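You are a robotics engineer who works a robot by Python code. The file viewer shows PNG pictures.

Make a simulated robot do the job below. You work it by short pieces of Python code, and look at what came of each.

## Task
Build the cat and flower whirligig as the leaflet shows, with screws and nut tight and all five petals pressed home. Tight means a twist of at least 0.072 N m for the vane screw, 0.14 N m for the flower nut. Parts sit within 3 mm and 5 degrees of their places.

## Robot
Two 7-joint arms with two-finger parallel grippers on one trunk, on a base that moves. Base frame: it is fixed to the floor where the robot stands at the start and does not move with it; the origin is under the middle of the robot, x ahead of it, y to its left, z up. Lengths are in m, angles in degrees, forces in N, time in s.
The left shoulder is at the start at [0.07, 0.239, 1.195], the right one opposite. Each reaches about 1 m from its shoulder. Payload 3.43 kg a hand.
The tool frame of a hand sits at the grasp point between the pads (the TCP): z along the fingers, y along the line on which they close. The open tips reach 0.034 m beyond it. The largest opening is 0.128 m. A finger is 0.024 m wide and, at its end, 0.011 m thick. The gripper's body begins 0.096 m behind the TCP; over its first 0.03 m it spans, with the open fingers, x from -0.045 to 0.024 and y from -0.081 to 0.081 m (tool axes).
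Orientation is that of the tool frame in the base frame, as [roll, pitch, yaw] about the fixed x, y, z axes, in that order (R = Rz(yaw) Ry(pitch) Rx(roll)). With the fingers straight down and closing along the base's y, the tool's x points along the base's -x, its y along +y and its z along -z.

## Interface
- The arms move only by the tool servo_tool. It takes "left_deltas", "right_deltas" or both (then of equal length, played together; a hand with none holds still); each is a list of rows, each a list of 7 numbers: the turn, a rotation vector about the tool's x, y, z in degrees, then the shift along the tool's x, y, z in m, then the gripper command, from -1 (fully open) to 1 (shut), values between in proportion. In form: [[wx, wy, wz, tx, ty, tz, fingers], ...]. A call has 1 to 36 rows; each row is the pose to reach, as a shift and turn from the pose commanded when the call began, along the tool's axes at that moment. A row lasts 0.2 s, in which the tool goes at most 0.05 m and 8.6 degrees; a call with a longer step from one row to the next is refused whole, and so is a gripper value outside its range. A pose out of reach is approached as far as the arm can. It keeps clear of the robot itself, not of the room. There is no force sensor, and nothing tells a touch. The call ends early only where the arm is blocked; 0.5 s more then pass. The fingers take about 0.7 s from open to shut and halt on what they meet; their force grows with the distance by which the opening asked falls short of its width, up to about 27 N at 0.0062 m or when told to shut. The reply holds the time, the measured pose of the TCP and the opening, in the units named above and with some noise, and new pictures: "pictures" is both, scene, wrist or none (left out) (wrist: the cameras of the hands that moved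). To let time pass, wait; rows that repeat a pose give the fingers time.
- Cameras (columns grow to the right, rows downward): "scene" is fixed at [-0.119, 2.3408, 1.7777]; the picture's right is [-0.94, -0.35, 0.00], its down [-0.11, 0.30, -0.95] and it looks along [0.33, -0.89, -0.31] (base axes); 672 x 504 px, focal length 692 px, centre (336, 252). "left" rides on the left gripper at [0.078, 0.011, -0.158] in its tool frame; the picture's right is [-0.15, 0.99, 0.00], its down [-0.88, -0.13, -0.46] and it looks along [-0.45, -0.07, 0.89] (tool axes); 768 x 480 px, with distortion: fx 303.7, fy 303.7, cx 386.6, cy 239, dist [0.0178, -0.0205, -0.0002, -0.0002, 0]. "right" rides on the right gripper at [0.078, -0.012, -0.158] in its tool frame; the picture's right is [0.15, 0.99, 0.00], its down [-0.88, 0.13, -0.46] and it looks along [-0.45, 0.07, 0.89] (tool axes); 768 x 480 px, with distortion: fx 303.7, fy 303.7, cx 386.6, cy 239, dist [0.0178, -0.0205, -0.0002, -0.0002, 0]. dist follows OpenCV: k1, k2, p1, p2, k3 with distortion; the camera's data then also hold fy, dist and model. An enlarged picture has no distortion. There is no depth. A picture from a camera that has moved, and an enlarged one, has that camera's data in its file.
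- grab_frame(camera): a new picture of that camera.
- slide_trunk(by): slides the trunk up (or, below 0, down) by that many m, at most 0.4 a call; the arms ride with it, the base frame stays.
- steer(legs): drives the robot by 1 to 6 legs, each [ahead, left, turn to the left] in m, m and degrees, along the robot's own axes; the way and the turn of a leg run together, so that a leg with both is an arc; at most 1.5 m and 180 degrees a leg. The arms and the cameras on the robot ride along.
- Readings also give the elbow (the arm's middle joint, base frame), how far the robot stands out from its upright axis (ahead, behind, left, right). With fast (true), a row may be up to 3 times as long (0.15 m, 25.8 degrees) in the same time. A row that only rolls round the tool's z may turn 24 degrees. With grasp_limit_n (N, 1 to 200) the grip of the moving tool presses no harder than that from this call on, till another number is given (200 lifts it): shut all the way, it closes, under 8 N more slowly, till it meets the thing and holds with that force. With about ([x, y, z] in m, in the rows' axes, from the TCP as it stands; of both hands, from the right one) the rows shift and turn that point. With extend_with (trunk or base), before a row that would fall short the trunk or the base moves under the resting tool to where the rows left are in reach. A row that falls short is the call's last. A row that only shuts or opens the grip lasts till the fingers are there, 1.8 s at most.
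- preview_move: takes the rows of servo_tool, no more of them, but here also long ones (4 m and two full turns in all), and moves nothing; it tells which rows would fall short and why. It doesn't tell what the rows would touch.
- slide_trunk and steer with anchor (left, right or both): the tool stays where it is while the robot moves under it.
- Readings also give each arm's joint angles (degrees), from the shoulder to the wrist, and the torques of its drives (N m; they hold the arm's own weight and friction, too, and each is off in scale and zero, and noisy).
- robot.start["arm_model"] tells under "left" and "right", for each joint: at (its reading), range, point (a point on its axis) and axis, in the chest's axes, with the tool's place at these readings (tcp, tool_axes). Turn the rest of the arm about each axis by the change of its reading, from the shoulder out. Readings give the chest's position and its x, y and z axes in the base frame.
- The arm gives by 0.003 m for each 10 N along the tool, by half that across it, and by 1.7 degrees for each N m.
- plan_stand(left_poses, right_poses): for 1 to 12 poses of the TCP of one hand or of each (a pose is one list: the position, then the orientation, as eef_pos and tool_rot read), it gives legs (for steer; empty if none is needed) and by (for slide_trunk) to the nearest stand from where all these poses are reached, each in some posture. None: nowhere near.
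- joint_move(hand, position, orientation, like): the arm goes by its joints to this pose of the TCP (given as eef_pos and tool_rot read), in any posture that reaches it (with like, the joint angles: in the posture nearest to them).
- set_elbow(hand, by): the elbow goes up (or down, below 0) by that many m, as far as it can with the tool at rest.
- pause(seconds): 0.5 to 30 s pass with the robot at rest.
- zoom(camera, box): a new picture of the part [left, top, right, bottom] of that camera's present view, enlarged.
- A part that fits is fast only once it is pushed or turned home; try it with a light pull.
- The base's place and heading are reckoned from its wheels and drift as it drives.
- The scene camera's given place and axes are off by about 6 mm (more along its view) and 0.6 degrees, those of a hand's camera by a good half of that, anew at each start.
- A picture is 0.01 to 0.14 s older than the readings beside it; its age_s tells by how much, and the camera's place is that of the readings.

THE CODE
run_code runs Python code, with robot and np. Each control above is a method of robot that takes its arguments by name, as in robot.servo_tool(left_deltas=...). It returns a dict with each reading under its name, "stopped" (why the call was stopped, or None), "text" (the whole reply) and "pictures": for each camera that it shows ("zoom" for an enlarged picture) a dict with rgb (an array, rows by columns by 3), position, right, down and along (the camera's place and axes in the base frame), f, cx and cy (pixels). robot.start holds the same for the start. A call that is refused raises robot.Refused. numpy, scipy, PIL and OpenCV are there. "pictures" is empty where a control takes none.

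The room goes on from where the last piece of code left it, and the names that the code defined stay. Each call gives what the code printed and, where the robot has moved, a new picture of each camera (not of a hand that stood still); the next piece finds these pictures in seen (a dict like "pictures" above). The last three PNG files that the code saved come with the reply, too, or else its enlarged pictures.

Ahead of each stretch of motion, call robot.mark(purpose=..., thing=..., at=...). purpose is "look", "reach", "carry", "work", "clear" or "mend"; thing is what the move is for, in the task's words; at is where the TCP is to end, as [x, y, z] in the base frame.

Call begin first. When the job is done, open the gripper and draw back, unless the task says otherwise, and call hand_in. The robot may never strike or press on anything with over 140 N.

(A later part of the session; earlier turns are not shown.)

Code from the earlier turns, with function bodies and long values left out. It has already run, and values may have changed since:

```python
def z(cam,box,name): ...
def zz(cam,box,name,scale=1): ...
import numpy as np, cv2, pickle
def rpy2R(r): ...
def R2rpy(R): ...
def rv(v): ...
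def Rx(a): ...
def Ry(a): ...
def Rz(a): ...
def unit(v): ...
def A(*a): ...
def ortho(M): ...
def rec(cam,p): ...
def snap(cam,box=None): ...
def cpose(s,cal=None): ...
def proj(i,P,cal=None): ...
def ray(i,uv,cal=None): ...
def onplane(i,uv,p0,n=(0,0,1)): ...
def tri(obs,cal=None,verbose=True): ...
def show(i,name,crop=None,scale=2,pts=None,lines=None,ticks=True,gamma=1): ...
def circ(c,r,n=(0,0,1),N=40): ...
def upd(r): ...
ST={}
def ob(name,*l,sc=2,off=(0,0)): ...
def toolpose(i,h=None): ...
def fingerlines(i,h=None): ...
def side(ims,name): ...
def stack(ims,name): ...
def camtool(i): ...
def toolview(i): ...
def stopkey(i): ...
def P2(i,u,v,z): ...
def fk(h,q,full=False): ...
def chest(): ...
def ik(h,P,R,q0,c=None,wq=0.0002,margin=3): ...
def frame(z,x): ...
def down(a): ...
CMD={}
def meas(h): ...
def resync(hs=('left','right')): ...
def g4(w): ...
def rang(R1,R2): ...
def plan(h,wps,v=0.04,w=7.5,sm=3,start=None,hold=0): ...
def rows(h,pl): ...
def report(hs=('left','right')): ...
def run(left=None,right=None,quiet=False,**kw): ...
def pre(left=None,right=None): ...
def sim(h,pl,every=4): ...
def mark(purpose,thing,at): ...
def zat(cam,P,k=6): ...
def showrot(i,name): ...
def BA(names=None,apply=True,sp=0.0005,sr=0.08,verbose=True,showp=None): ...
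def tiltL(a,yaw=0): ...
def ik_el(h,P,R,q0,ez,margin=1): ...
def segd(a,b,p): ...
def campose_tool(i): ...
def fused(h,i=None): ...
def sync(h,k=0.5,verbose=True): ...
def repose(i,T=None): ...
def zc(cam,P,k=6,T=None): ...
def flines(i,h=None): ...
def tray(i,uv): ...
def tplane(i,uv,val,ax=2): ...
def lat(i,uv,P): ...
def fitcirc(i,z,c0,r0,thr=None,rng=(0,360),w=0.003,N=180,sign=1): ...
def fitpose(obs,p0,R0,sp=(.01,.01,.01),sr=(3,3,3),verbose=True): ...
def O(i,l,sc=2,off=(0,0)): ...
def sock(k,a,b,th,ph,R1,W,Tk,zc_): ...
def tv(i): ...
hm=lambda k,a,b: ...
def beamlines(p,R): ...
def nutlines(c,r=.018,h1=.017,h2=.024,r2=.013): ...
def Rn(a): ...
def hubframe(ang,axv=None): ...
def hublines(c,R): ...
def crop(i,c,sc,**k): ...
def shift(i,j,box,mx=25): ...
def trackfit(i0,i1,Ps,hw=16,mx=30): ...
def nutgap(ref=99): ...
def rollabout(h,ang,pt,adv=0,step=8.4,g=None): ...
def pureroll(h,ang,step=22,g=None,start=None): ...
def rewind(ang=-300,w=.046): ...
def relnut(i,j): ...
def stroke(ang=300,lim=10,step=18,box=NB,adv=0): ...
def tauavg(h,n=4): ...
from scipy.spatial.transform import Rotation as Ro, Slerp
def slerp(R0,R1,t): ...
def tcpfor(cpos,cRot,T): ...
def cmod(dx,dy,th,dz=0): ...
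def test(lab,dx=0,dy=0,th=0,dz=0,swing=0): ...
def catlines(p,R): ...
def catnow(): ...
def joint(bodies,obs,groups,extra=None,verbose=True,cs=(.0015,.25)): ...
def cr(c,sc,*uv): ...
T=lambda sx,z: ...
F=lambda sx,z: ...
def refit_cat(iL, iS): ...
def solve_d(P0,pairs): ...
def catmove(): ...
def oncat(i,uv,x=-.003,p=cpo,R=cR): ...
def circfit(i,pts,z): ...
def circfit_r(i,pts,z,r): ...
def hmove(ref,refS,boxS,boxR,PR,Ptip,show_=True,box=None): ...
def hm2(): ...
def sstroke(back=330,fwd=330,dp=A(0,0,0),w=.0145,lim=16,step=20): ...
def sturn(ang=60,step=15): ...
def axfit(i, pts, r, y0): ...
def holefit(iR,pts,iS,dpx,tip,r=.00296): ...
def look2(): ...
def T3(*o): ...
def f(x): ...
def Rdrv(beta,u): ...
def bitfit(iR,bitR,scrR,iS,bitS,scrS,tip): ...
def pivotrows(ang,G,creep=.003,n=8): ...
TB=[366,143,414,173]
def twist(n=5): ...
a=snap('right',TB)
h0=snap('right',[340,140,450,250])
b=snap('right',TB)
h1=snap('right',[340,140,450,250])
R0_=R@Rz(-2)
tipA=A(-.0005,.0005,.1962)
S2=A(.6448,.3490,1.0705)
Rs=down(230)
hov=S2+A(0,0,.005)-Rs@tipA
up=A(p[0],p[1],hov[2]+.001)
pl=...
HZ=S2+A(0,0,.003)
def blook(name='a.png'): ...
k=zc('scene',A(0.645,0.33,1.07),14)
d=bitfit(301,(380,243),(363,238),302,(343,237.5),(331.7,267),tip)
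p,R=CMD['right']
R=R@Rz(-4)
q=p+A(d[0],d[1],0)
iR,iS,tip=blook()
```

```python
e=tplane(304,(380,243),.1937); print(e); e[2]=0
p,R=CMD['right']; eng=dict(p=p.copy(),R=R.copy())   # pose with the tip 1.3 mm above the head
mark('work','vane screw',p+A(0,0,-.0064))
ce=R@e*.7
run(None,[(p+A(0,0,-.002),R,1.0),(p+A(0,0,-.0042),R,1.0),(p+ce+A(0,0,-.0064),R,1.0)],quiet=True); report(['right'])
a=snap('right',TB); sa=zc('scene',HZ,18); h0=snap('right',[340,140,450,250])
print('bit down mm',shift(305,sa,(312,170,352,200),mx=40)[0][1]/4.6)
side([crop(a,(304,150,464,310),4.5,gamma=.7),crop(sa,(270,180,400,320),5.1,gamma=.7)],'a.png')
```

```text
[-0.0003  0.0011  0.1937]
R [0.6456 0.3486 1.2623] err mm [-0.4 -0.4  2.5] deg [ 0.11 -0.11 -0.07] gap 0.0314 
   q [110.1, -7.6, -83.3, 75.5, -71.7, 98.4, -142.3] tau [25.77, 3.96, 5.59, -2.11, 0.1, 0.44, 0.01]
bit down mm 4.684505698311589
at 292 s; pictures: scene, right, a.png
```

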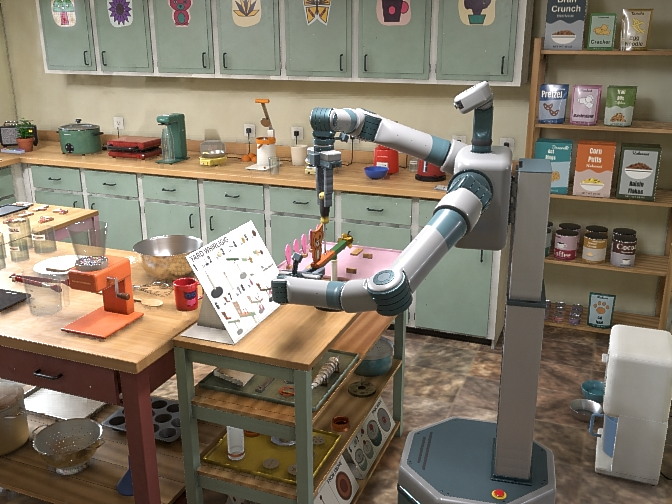

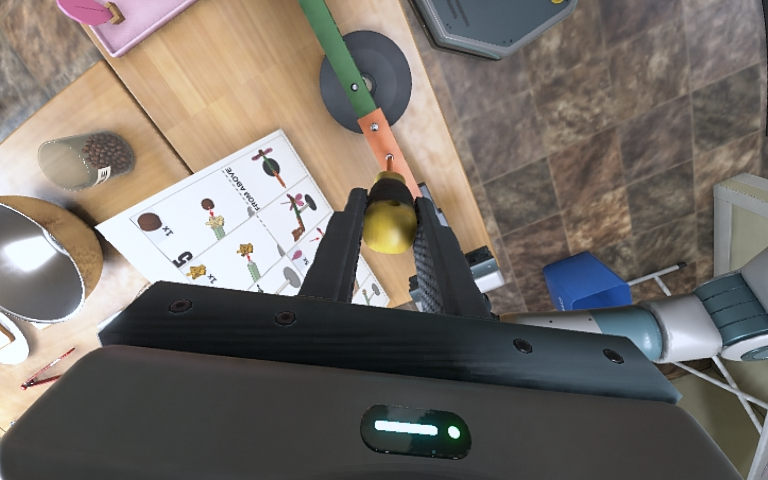

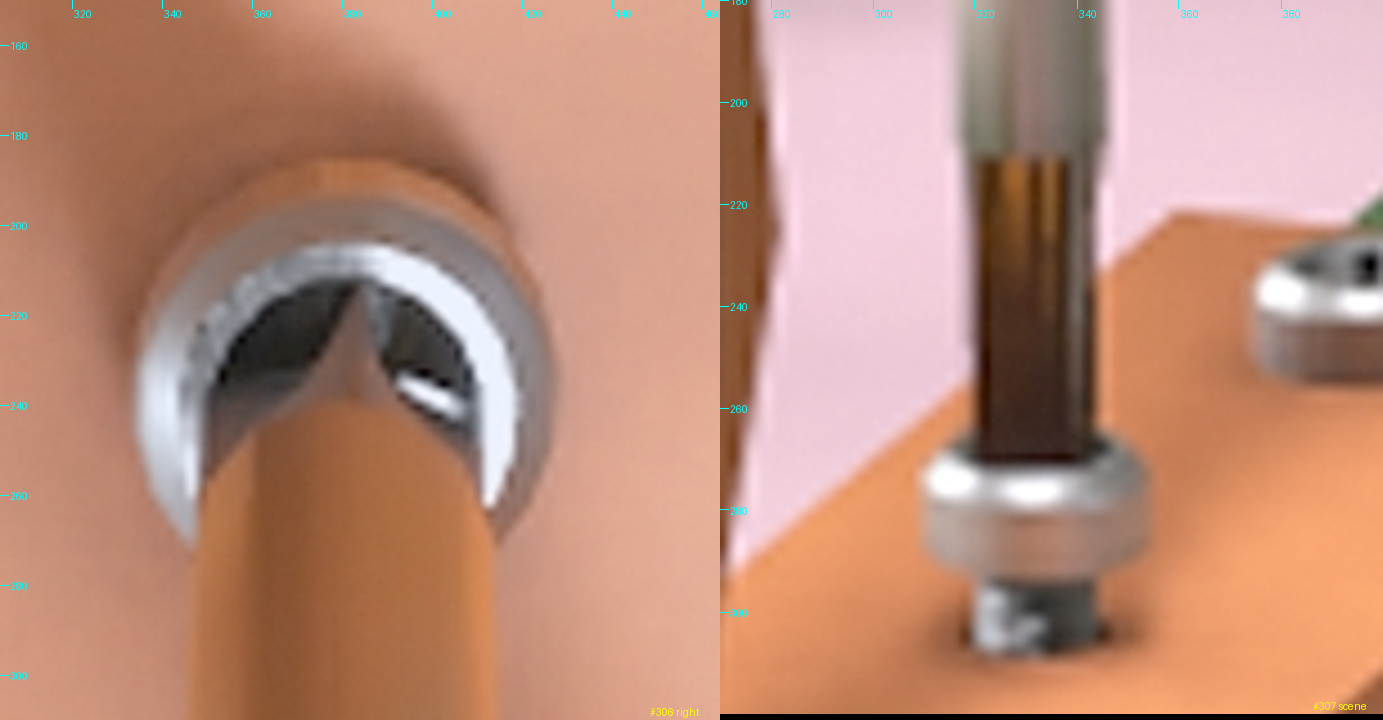

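```python
turned=72
def drive(ang,step=18):
    global turned
    h0=snap('right',[340,140,450,250])
    run(None,pureroll('right',ang,step),quiet=True); report(['right']); turned+=ang
    b=snap('right',TB); sb=zc('scene',HZ,18); h1=snap('right',[340,140,450,250])
    print('turned',turned,'handle',shift(h0,h1,(330,250,430,300)),'head',shift(307,sb,(306,272,358,296),mx=30),ST["right joints allow a turn about the tool's z of"],ST['stopped'])
    return b,sb
b,sb=drive(274); side([crop(b,(304,150,464,310),4.5,gamma=.7),crop(sb,(270,180,400,320),5.1,gamma=.7)],'a.png')
```

```text
R [0.6455 0.3501 1.2629] err mm [-0.5  1.1  3.1] deg [ 0.17 -0.04  0.13] gap 0.0314 
   q [136.0, -13.1, -120.6, 75.3, -32.7, 72.2, 111.5] tau [22.07, 8.26, 2.05, -5.33, -0.12, 0.54, 0.05]
turned 346 handle (array([-1.2173, -0.2643]), 0.9) head (array([-0.1331,  2.5347]), 0.99) [30.0, -300.0] None
at 296 s; pictures: scene, right, a.png
```

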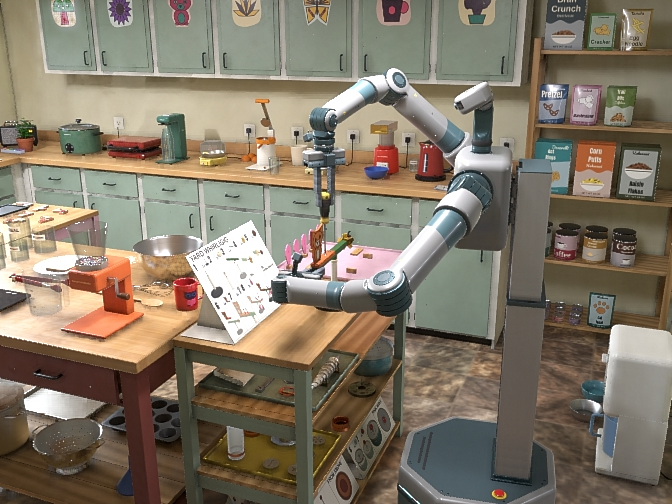

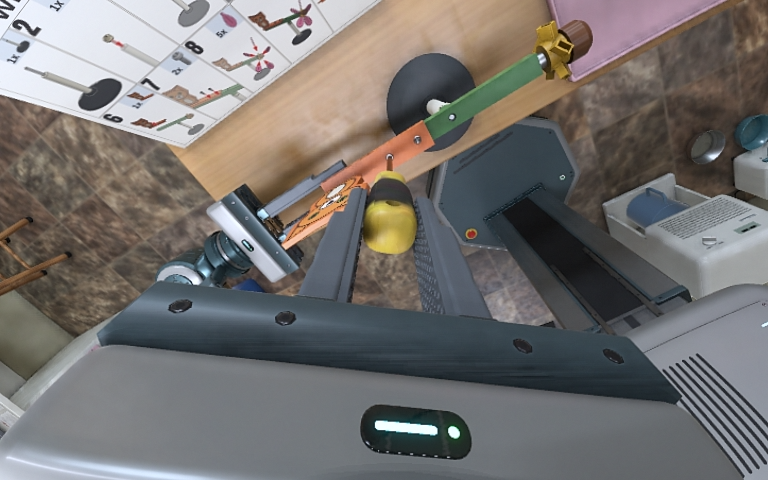

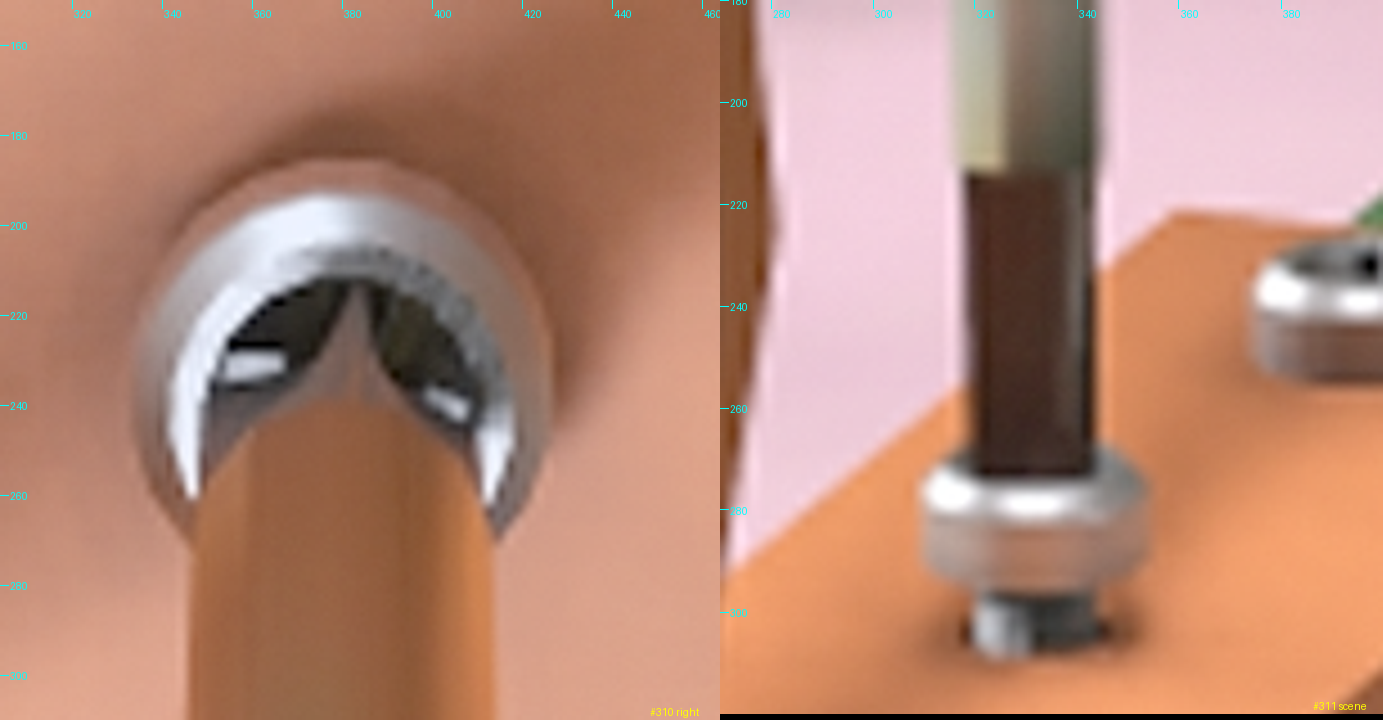

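```python
sunk=lambda:(turned-72)/360*.0008
def rew(back=274):
    p,R=CMD['right']; zh=eng['p'][2]-sunk()+.0012; q=A(eng['p'][0],eng['p'][1],zh); R1=R@Rz(-2)
    rws=[(p+A(0,0,.003),R1,1.0),(A(p[0],p[1],zh-.001),R1,1.0),(q,R1,1.0)]
    rws+=pureroll('right',-(back-2),23,start=(q,R1))
    run(None,rws,quiet=True); report(['right'])
    iR=snap('right',TB); repose(iR); iS=zc('scene',HZ,18); tip=q+CMD['right'][1]@tipA
    dR,q1=shift(304,iR,(336,178,432,212),mx=45); dB,q2=shift(305,iS,(312,172,352,200),mx=45); dH,q3=shift(305,iS,(306,274,358,290),mx=30)
    scr=np.array([384,237.])+dR; bitS=np.array([331.7,261])+dB; scrS=np.array([331.7,267])+dH
    d=bitfit(iR,(380,243),scr,iS,bitS,scrS,tip); print(np.round(dR,1),np.round(dB,1),np.round(dH,1),q1,q2,q3)
    return d,iR,iS
d,iR,iS=rew(); side([crop(iR,(304,150,464,310),4.5,gamma=.7),crop(iS,(270,180,400,320),5.1,gamma=.7)],'a.png')
```

```text
R [0.6467 0.3494 1.2675] err mm [0.2 1.1 0.7] deg [ 0.    0.09 -0.37] gap 0.0314 
   q [108.7, -8.0, -80.3, 74.7, -73.8, 101.2, -141.7] tau [27.41, 4.12, 7.96, -2.44, -0.01, 0.43, -0.04]
screw-tip mm [-0.5  -0.54 -1.94] [-0.2  0.2  0.2  0. ]
[ -1.9 -10.6] [-3.2  0.3] [-0.   2.8] 0.93 0.99 0.99
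at 299 s; pictures: scene, right, a.png
```

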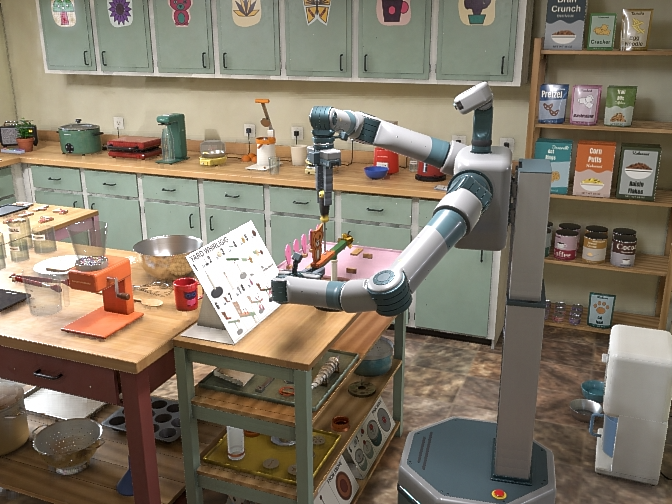

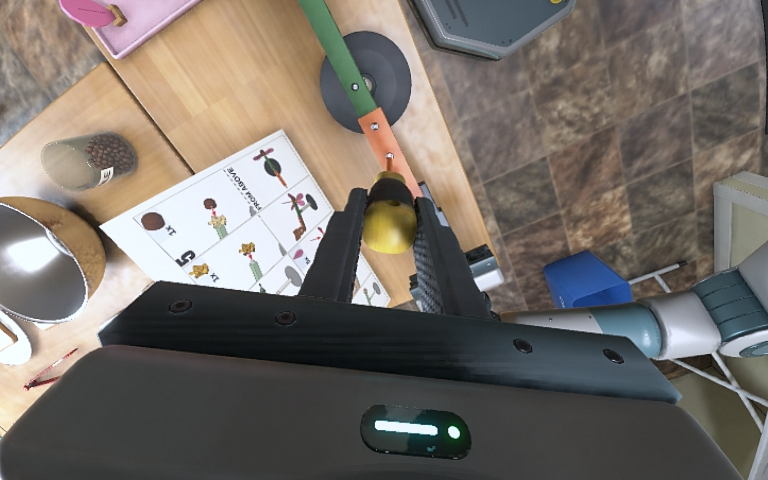

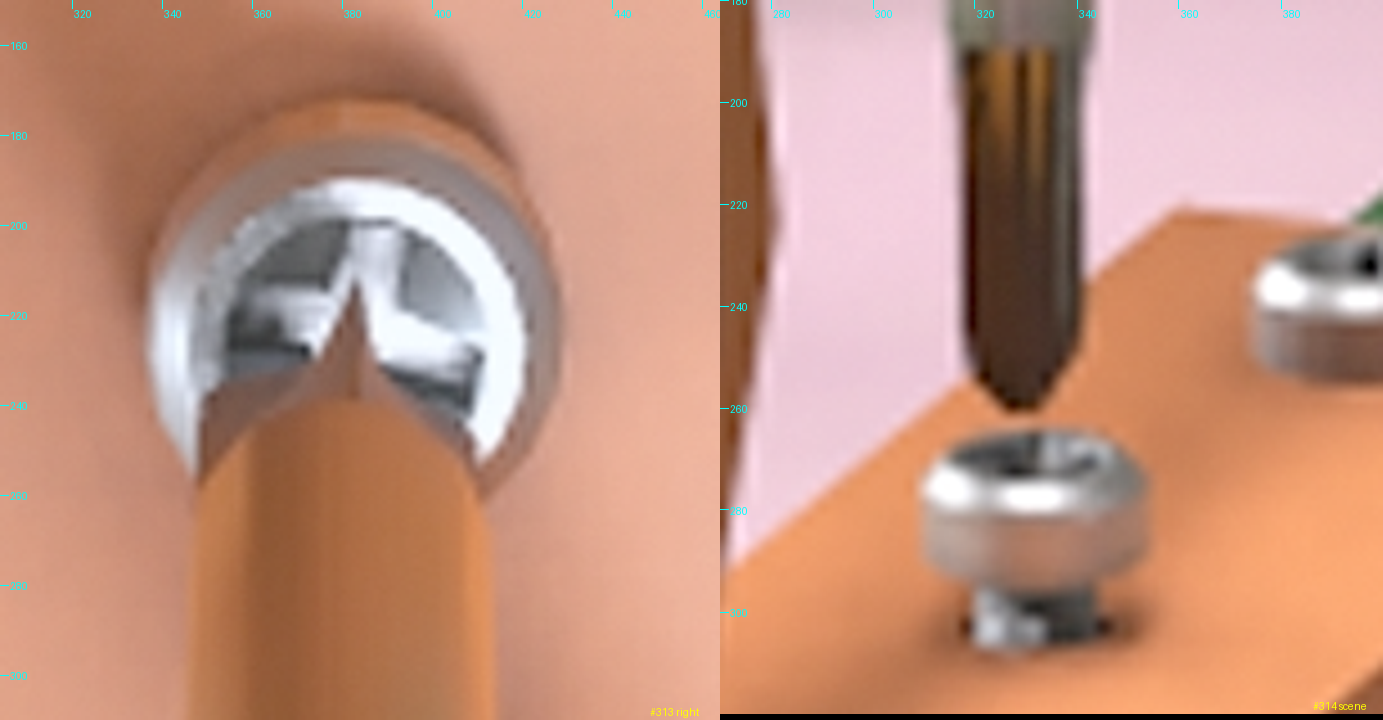

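```python
turned=342
def engage(d,pre_=.002):
    p,R=CMD['right']; q=p+A(d[0],d[1],0); ce=R@e*.7
    eng['p']=A(p[0]+d[0]*.7,p[1]+d[1]*.7,q[2]+d[2]+.0013+sunk())
    run(None,[(q+A(0,0,d[2]*.4),R,1.0),(q+A(0,0,d[2]-.0015),R,1.0),(q+A(0,0,d[2]-.003),R,1.0),(q+ce+A(0,0,d[2]-.003-pre_),R,1.0)],quiet=True)
    sa=zc('scene',HZ,18); dB,q2=shift(305,sa,(312,172,352,200),mx=60); dH,q3=shift(307,sa,(306,278,358,294),mx=30)
    depth=(dB[1]-dH[1]-1.5)/4.6-1.3; print('depth',round(depth,2),q2,q3,sa); return depth,sa
def cycle(d):
    global turned
    dep,sa=engage(d)
    if dep<2.3: show(sa,'a.png'); print('not in'); return None
    b,sb=drive(274); turned-=4
    d,iR,iS=rew()
    side([crop(b,(304,150,464,310),3,gamma=.7),crop(sb,(270,180,400,320),3.4,gamma=.7),crop(iR,(304,150,464,310),3,gamma=.7),crop(iS,(270,180,400,320),3.4,gamma=.7)],'a.png'); return d
d=cycle(d)
```

```text
depth 3.06 0.99 0.97 315
R [0.645  0.3476 1.2623] err mm [-0.5 -0.8  2.4] deg [ 0.32 -0.17 -0.17] gap 0.0314 
   q [134.5, -12.0, -118.1, 75.7, -35.9, 73.1, 113.9] tau [22.82, 7.92, 2.9, -5.07, 0.18, 0.36, 0.01]
turned 616 handle (array([-1.41  , -0.2627]), 0.9) head (array([0.3975, 4.8748]), 0.97) [30.0, -300.0] None
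R [0.6464 0.3491 1.2668] err mm [0.3 1.1 0. ] deg [-0.31 -0.17 -0.07] gap 0.0314 
   q [108.7, -8.1, -80.3, 74.7, -74.0, 101.3, -141.9] tau [27.62, 3.91, 7.91, -2.5, 0.02, 0.23, 0.14]
screw-tip mm [-0.88  0.27 -2.42] [-0.9  0.9  1.4  0.2]
[ 6.3 -6.9] [-2.9 -0.4] [-0.   5.6] 0.9 0.99 0.97
at 308 s; pictures: scene, a.png
```

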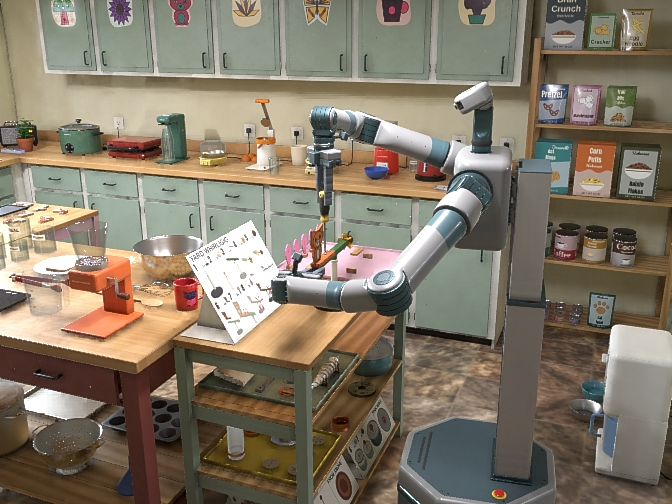

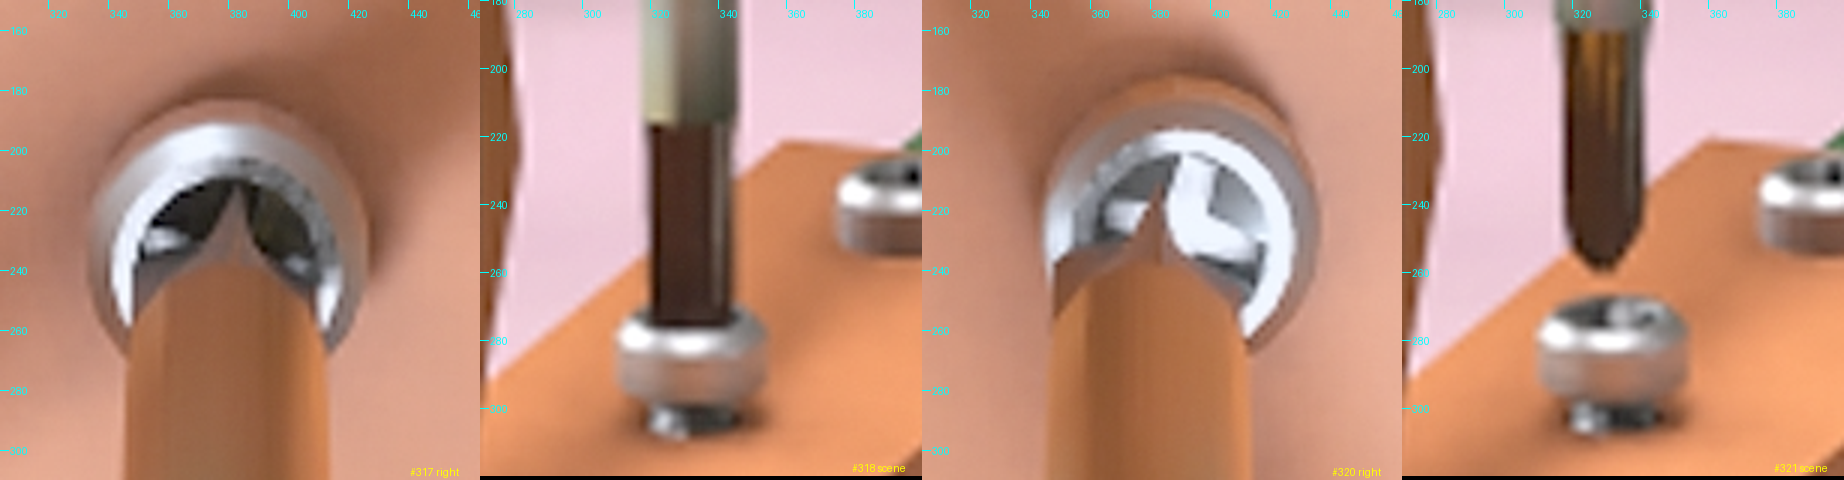

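```python
d=cycle(d)
```

```text
depth 3.11 1.0 0.93 322
R [0.6428 0.3488 1.2611] err mm [-1.9 -0.   1.8] deg [ 0.28 -0.52  0.03] gap 0.0314 
   q [134.3, -12.0, -117.5, 76.0, -36.8, 73.3, 114.6] tau [22.28, 7.56, 3.94, -5.36, 0.41, 0.2, 0.05]
turned 886 handle (array([-1.3969, -0.0132]), 0.9) head (array([0.8965, 7.6671]), 0.94) [40.0, -300.0] None
R [0.6444 0.3474 1.2676] err mm [-1.1 -0.7  1.4] deg [ 0.06  0.17 -0.07] gap 0.0314 
   q [107.9, -7.9, -79.2, 75.2, -74.6, 101.8, -141.3] tau [27.58, 3.04, 8.0, -2.48, 0.12, 0.52, 0.02]
screw-tip mm [ 1.55 -0.43 -2.76] [-1.5  1.5  2.3  0.4]
[-18.6  -3.3] [7.6 3.4] [0.  8.6] 0.65 0.99 0.97
at 317 s; pictures: scene, a.png
```

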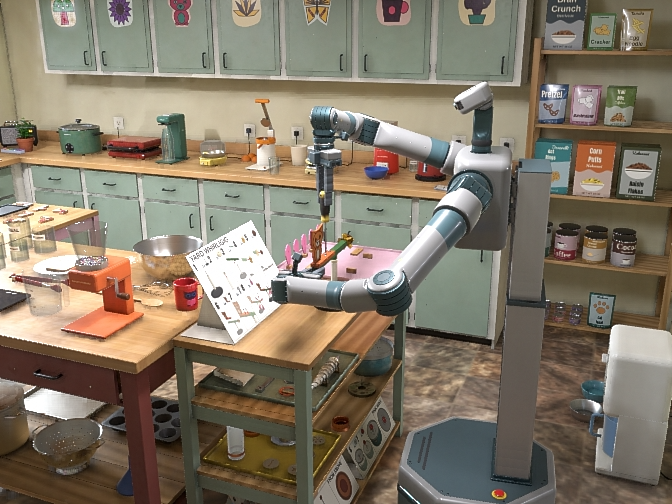

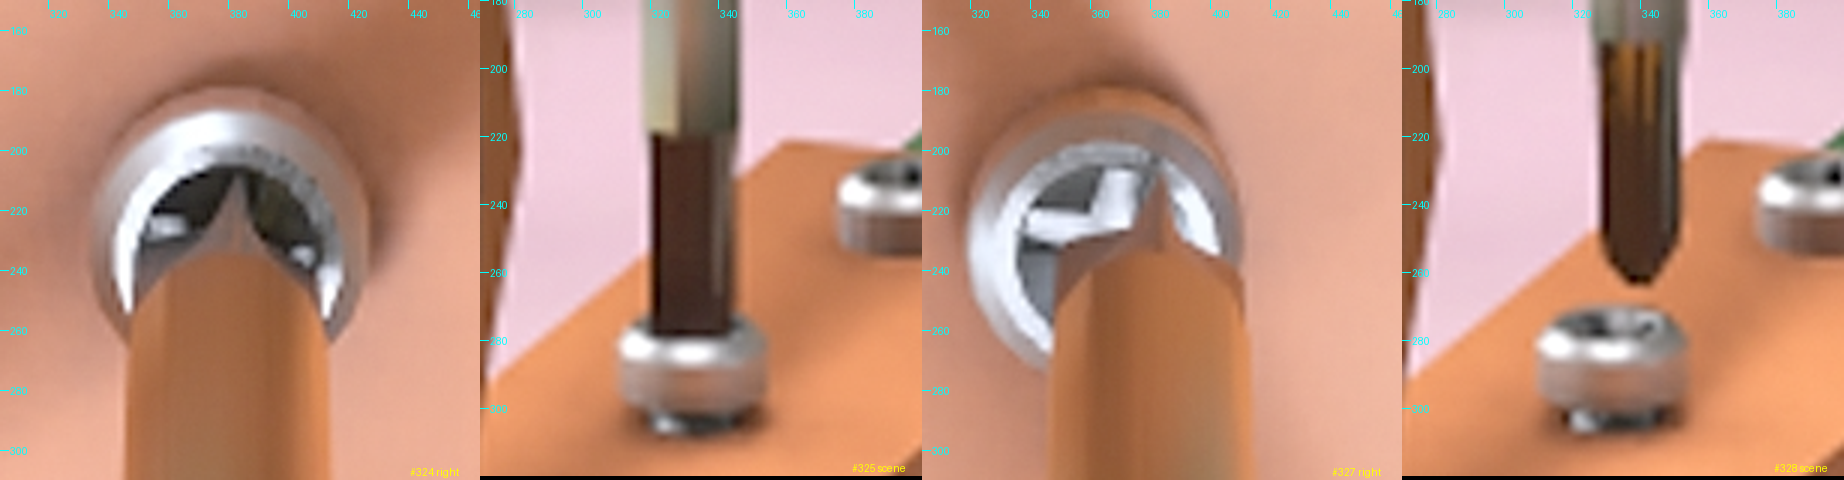

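```python
def remeas(iR,iS,bit,scr=None):
    global e
    dR,q1=shift(304,iR,(336,178,432,212),mx=45); dB,q2=shift(305,iS,(312,172,352,200),mx=45); dH,q3=shift(305,iS,(306,274,358,290),mx=30)
    e=tplane(iR,bit,.1937); e[2]=0; print('e',e)
    return bitfit(iR,bit,np.array([384,237.])+dR if scr is None else scr,iS,np.array([331.7,261])+dB,np.array([331.7,267])+dH,CMD['right'][0]+CMD['right'][1]@tipA)
d=remeas(327,328,(380,236)); d=cycle(d)
```

```text
e [0.0004 0.001  0.    ]
screw-tip mm [ 1.62  0.06 -2.57] [-0.2  0.2  0.2  0. ]
depth 2.97 0.99 0.87 329
R [0.6438 0.3492 1.261 ] err mm [-2.6  0.8  2.3] deg [0.23 0.04 0.03] gap 0.0314 
   q [132.7, -11.3, -115.7, 75.7, -39.0, 74.5, 115.6] tau [24.15, 9.22, 4.25, -6.61, -0.19, 0.57, 0.09]
turned 1156 handle (array([-2.8809, -0.7255]), 0.89) head (array([-0.0015,  9.8677]), 0.93) [50.0, -300.0] None
R [0.6457 0.3486 1.2647] err mm [-0.9  0.4 -0.9] deg [0.08 0.03 0.03] gap 0.0314 
   q [107.6, -7.8, -79.3, 75.5, -75.0, 101.6, -141.4] tau [27.29, 3.91, 8.82, -1.76, 0.16, 0.28, -0.01]
screw-tip mm [ 0.34 -0.07 -1.79] [-2.1  2.1  3.1  0.5]
[-5.1 -4.2] [2.7 9.9] [-0.5 11.7] 0.91 1.0 0.92
at 325 s; pictures: scene, a.png
```

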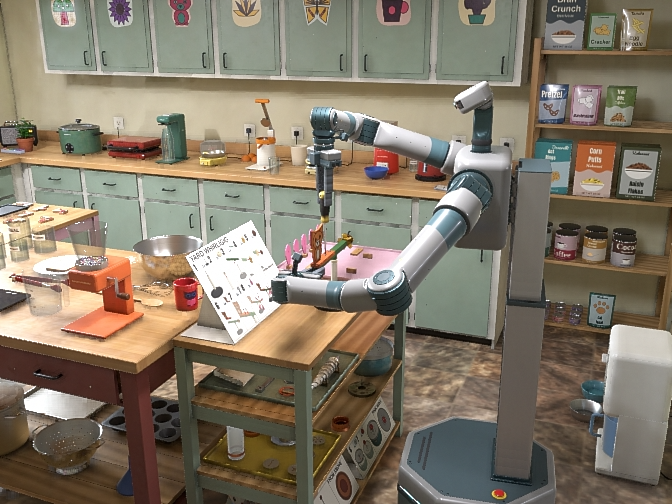

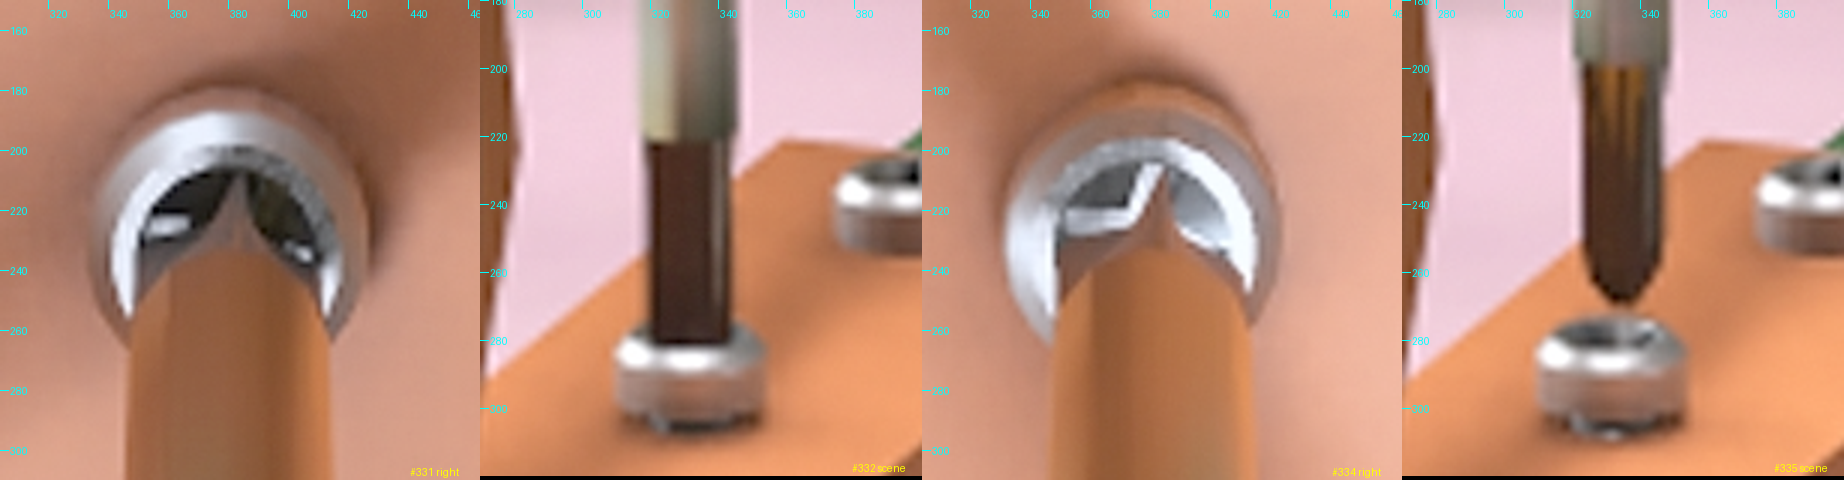

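```python
d=remeas(334,335,(380.5,235.5)); d=cycle(d)
```

```text
e [0.0004 0.001  0.    ]
screw-tip mm [ 0.45  0.43 -1.6 ] [-0.5  0.5  0.8  0.1]
depth 2.52 0.98 0.8 336
R [0.6455 0.3497 1.2597] err mm [-0.8  0.9  0.7] deg [0.23 0.04 0.13] gap 0.0314 
   q [131.8, -10.9, -114.6, 75.7, -40.2, 75.1, 116.3] tau [24.01, 9.58, 4.42, -6.67, -0.58, 0.79, 0.03]
turned 1426 handle (array([-2.3975, -0.7796]), 0.89) head (array([-0.3002, 12.1817]), 0.93) [50.0, -300.0] None
R [0.6453 0.3478 1.2674] err mm [-1.6 -0.7  1.5] deg [-0.17 -0.15 -0.27] gap 0.0314 
   q [107.5, -8.3, -78.4, 74.7, -75.6, 102.8, -141.4] tau [28.81, 3.86, 7.8, -1.86, 0.2, 0.5, -0.02]
screw-tip mm [-0.54 -0.44 -3.9 ] [-1.4  1.5  2.2  0.3]
[  0.3 -15.8] [-3.1  2.2] [-0.9 13.8] 0.93 0.99 0.91
at 334 s; pictures: scene, a.png
```

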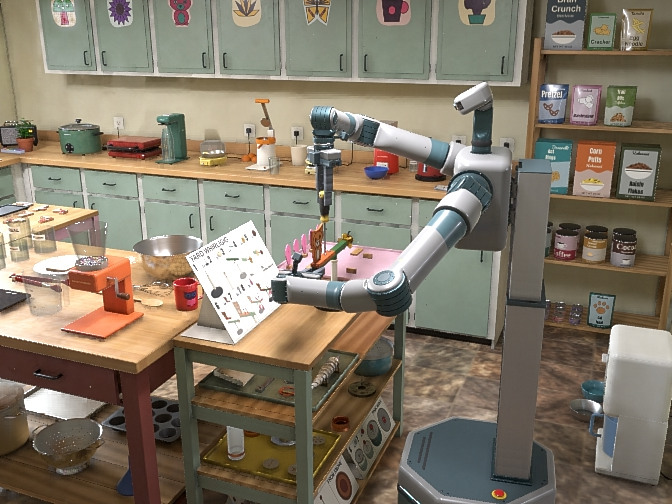

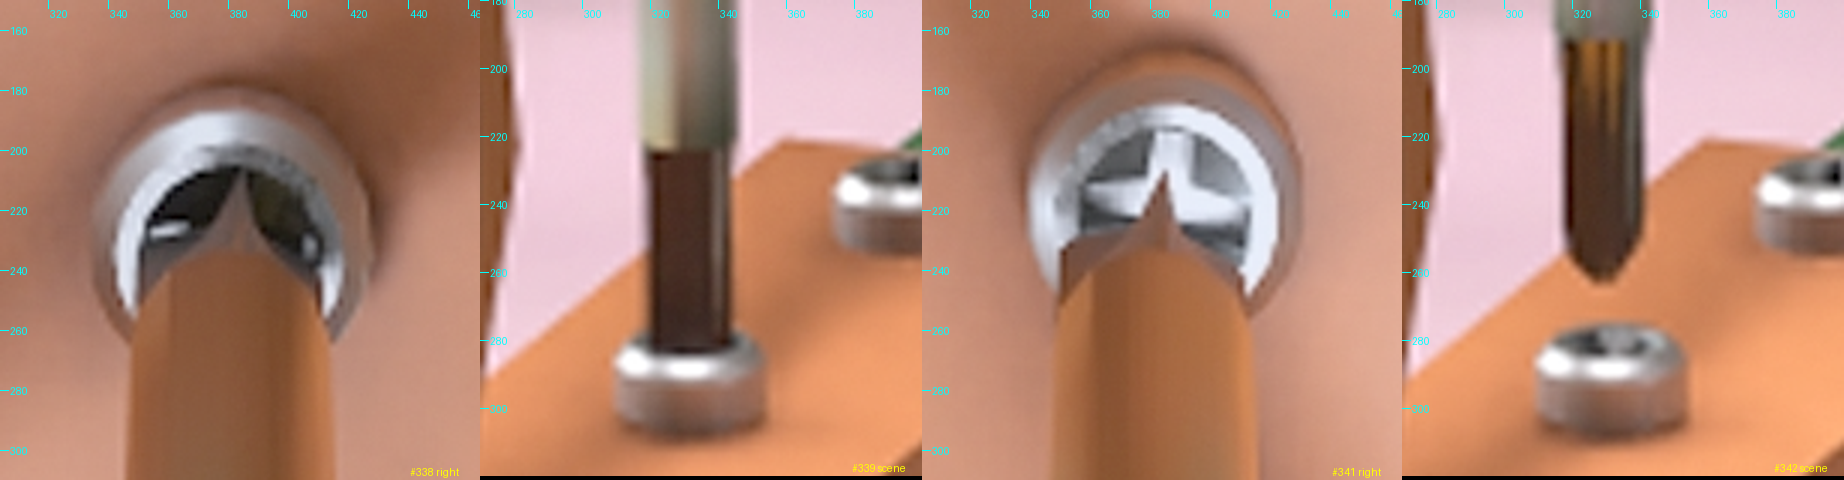

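```python
d=remeas(341,342,(381,235.5)); d=cycle(d)
```

```text
e [0.0004 0.0011 0.    ]
screw-tip mm [-0.4   0.04 -3.72] [ 0.2 -0.2 -0.3 -0. ]
depth 2.17 0.96 0.83 343
not in
at 335 s; pictures: scene, right, a.png
```

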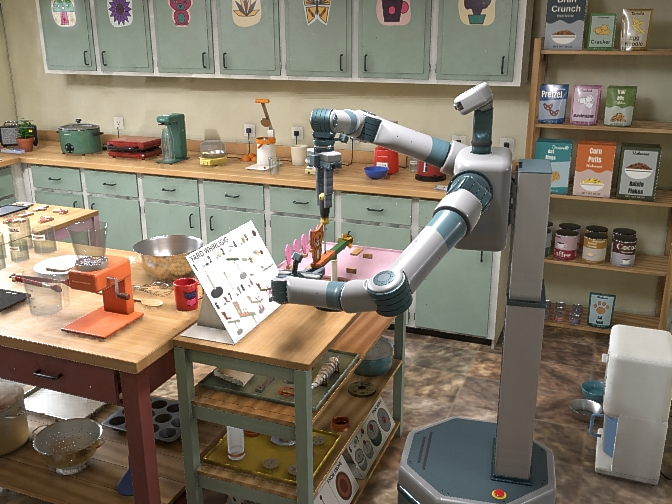

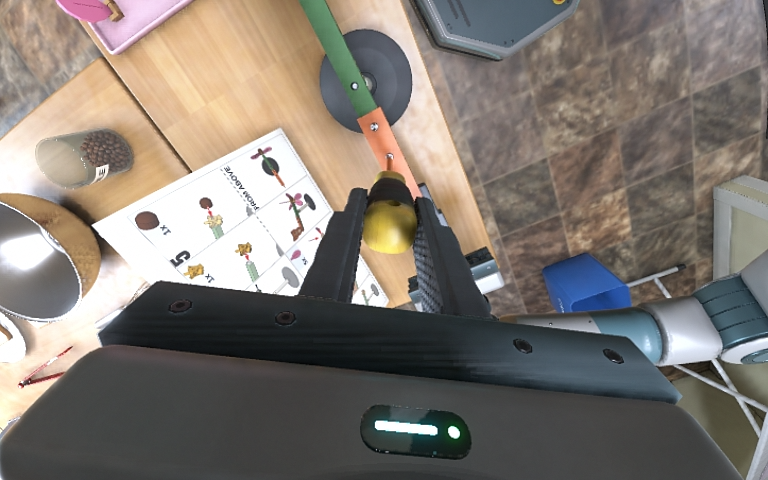

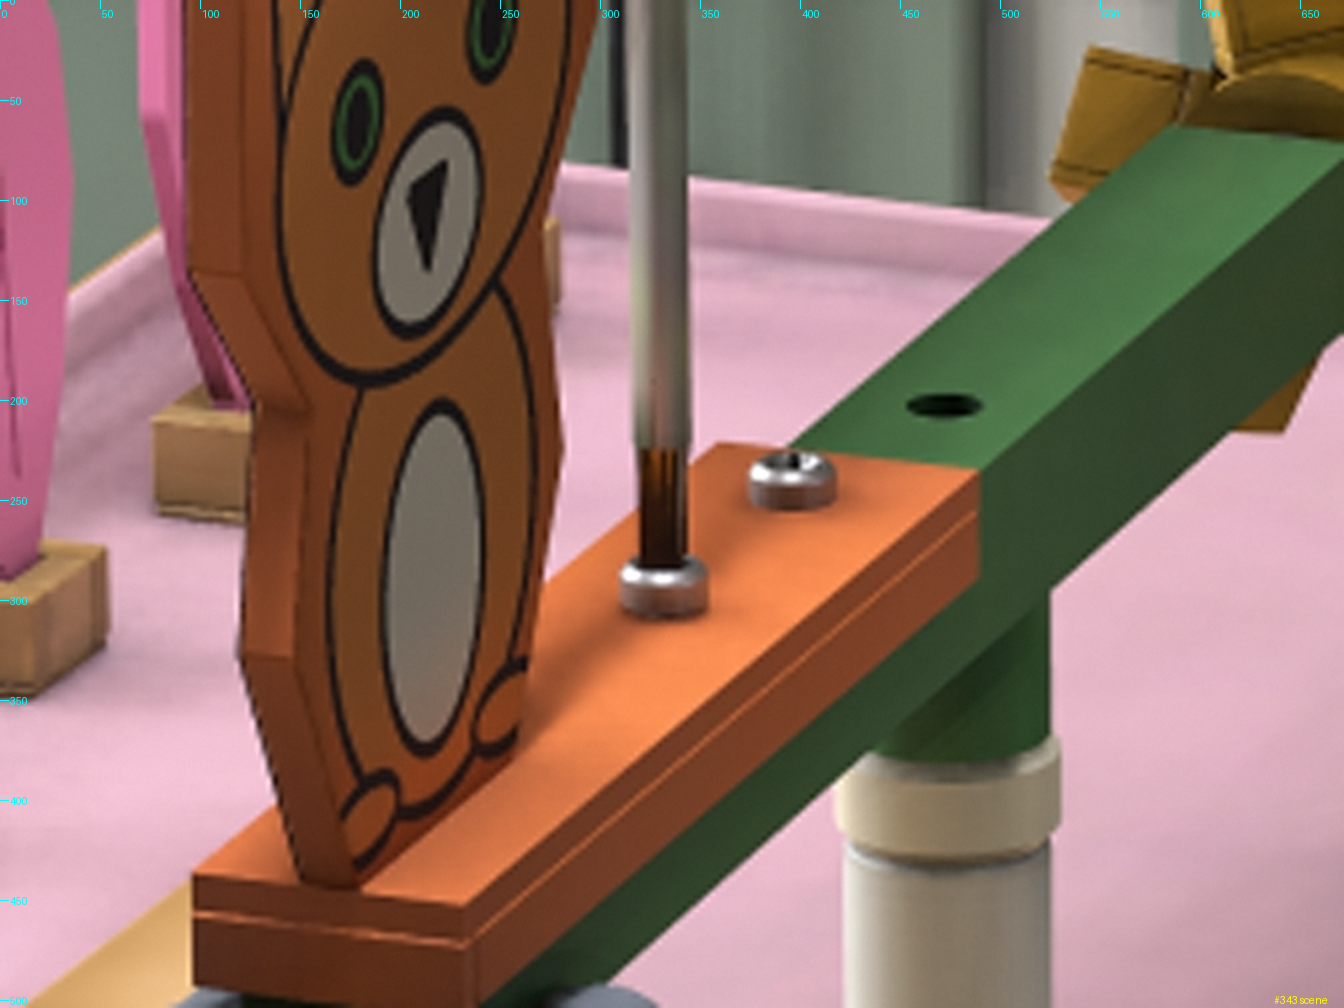

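```python
print(shift(339,343,(312,208,352,238),mx=20))
b,sb=drive(274); turned-=4
d,iR,iS=rew()
side([crop(b,(304,150,464,310),3,gamma=.7),crop(sb,(270,180,400,320),3.4,gamma=.7),crop(iR,(304,150,464,310),3,gamma=.7),crop(iS,(270,180,400,320),3.4,gamma=.7)],'a.png'); print(iR,iS,sb)
```

```text
(array([-0.2095,  0.1209]), 0.93)
R [0.6455 0.3494 1.2593] err mm [-0.3  0.7  2.2] deg [ 0.22  0.18 -0.07] gap 0.0314 
   q [135.1, -12.7, -119.8, 75.5, -34.0, 72.3, 112.5] tau [22.58, 9.85, 2.51, -5.39, 0.03, 0.67, 0.07]
turned 1696 handle (array([-1.1977, -0.2776]), 0.91) head (array([ 0.0801, 15.3946]), 0.88) [30.0, -300.0] None
R [0.645  0.3491 1.2642] err mm [-1.7  0.6  0.2] deg [ 0.21 -0.31 -0.17] gap 0.0314 
   q [108.8, -7.8, -80.8, 75.3, -73.7, 100.4, -141.6] tau [27.38, 3.75, 7.7, -1.36, 0.04, 0.39, 0.07]
screw-tip mm [-0.56 -1.26 -2.44] [-2.6  2.6  3.9  0.6]
[ -1.9 -21.7] [-3.4 13.2] [-0.8 16.7] 0.9 0.99 0.91
348 349 346
at 342 s; pictures: scene, right, a.png
```

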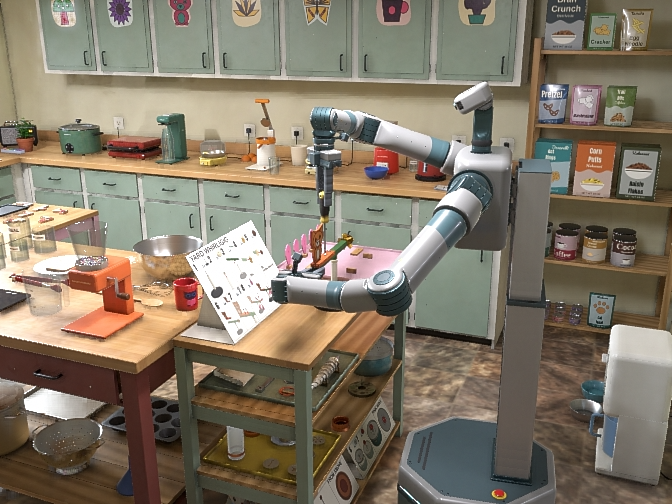

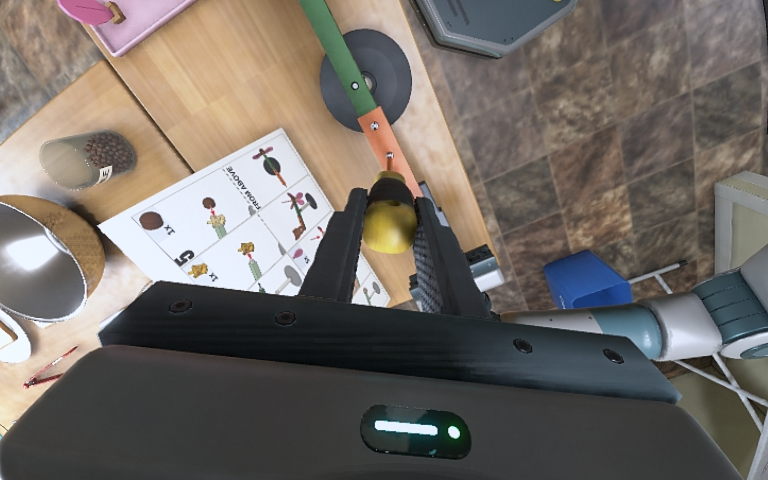

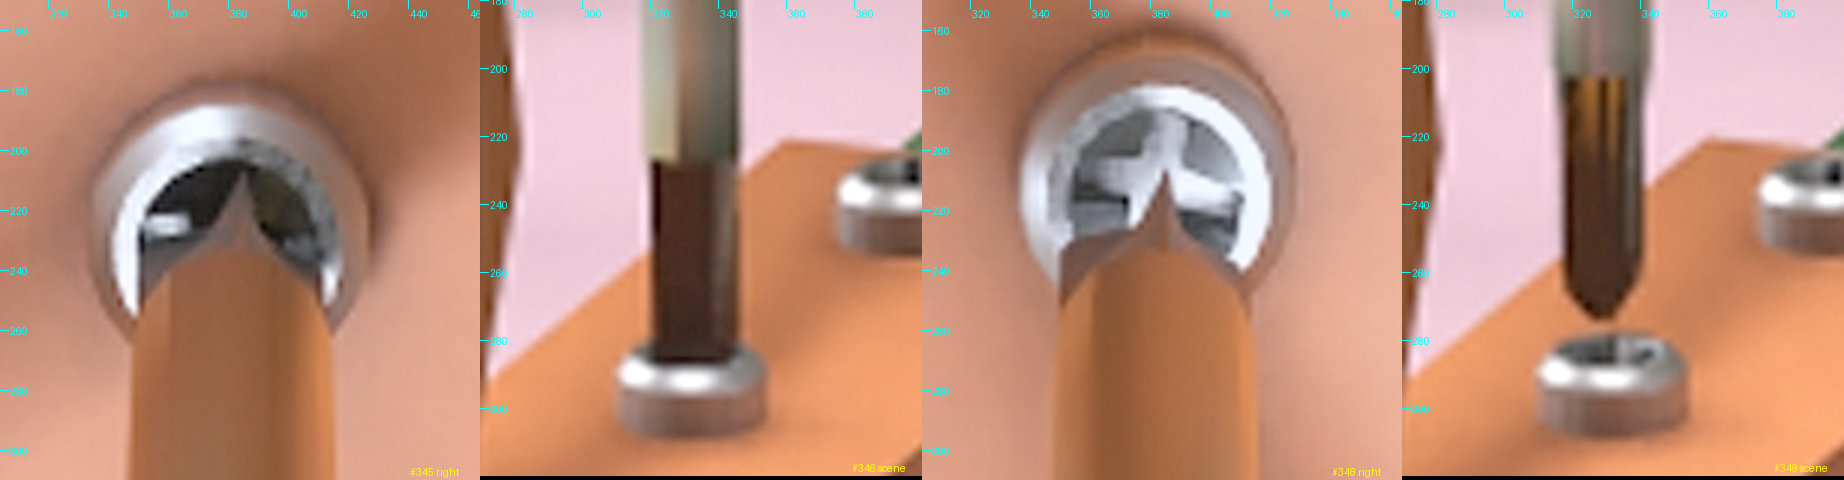

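```python
d=remeas(348,349,(381,235.5)); dep,sa=engage(d,.003); print(shift(346,sa,(312,212,352,242),mx=20))
def tstep(ang,step):
    global turned
    run(None,pureroll('right',ang,step),quiet=True); turned+=ang
    Rm=rpy2R(ST['right_tool_rot']); df=Ro.from_matrix(CMD['right'][1].T@Rm).as_rotvec(degrees=True)[2]
    print(turned,'tau',ST['right_joint torques'][6],'defl',round(df,2)); return ST['right_joint torques'][6],df
if abs(shift(346,sa,(312,212,352,242),mx=20)[0][1])<2:
    tstep(84,14)
b=snap('right',TB); sb=zc('scene',HZ,18); side([crop(b,(304,150,464,310),4.5,gamma=.7),crop(sb,(270,180,400,320),5.1,gamma=.7)],'a.png')
```

```text
e [0.0004 0.0011 0.    ]
screw-tip mm [-0.42 -0.79 -2.26] [-0.9  1.   1.4  0.2]
depth 1.77 0.95 0.8 350
(array([-0.2833, -0.5434]), 0.94)
1776 tau 0.09 defl -0.23
at 345 s; pictures: scene, right, a.png
```

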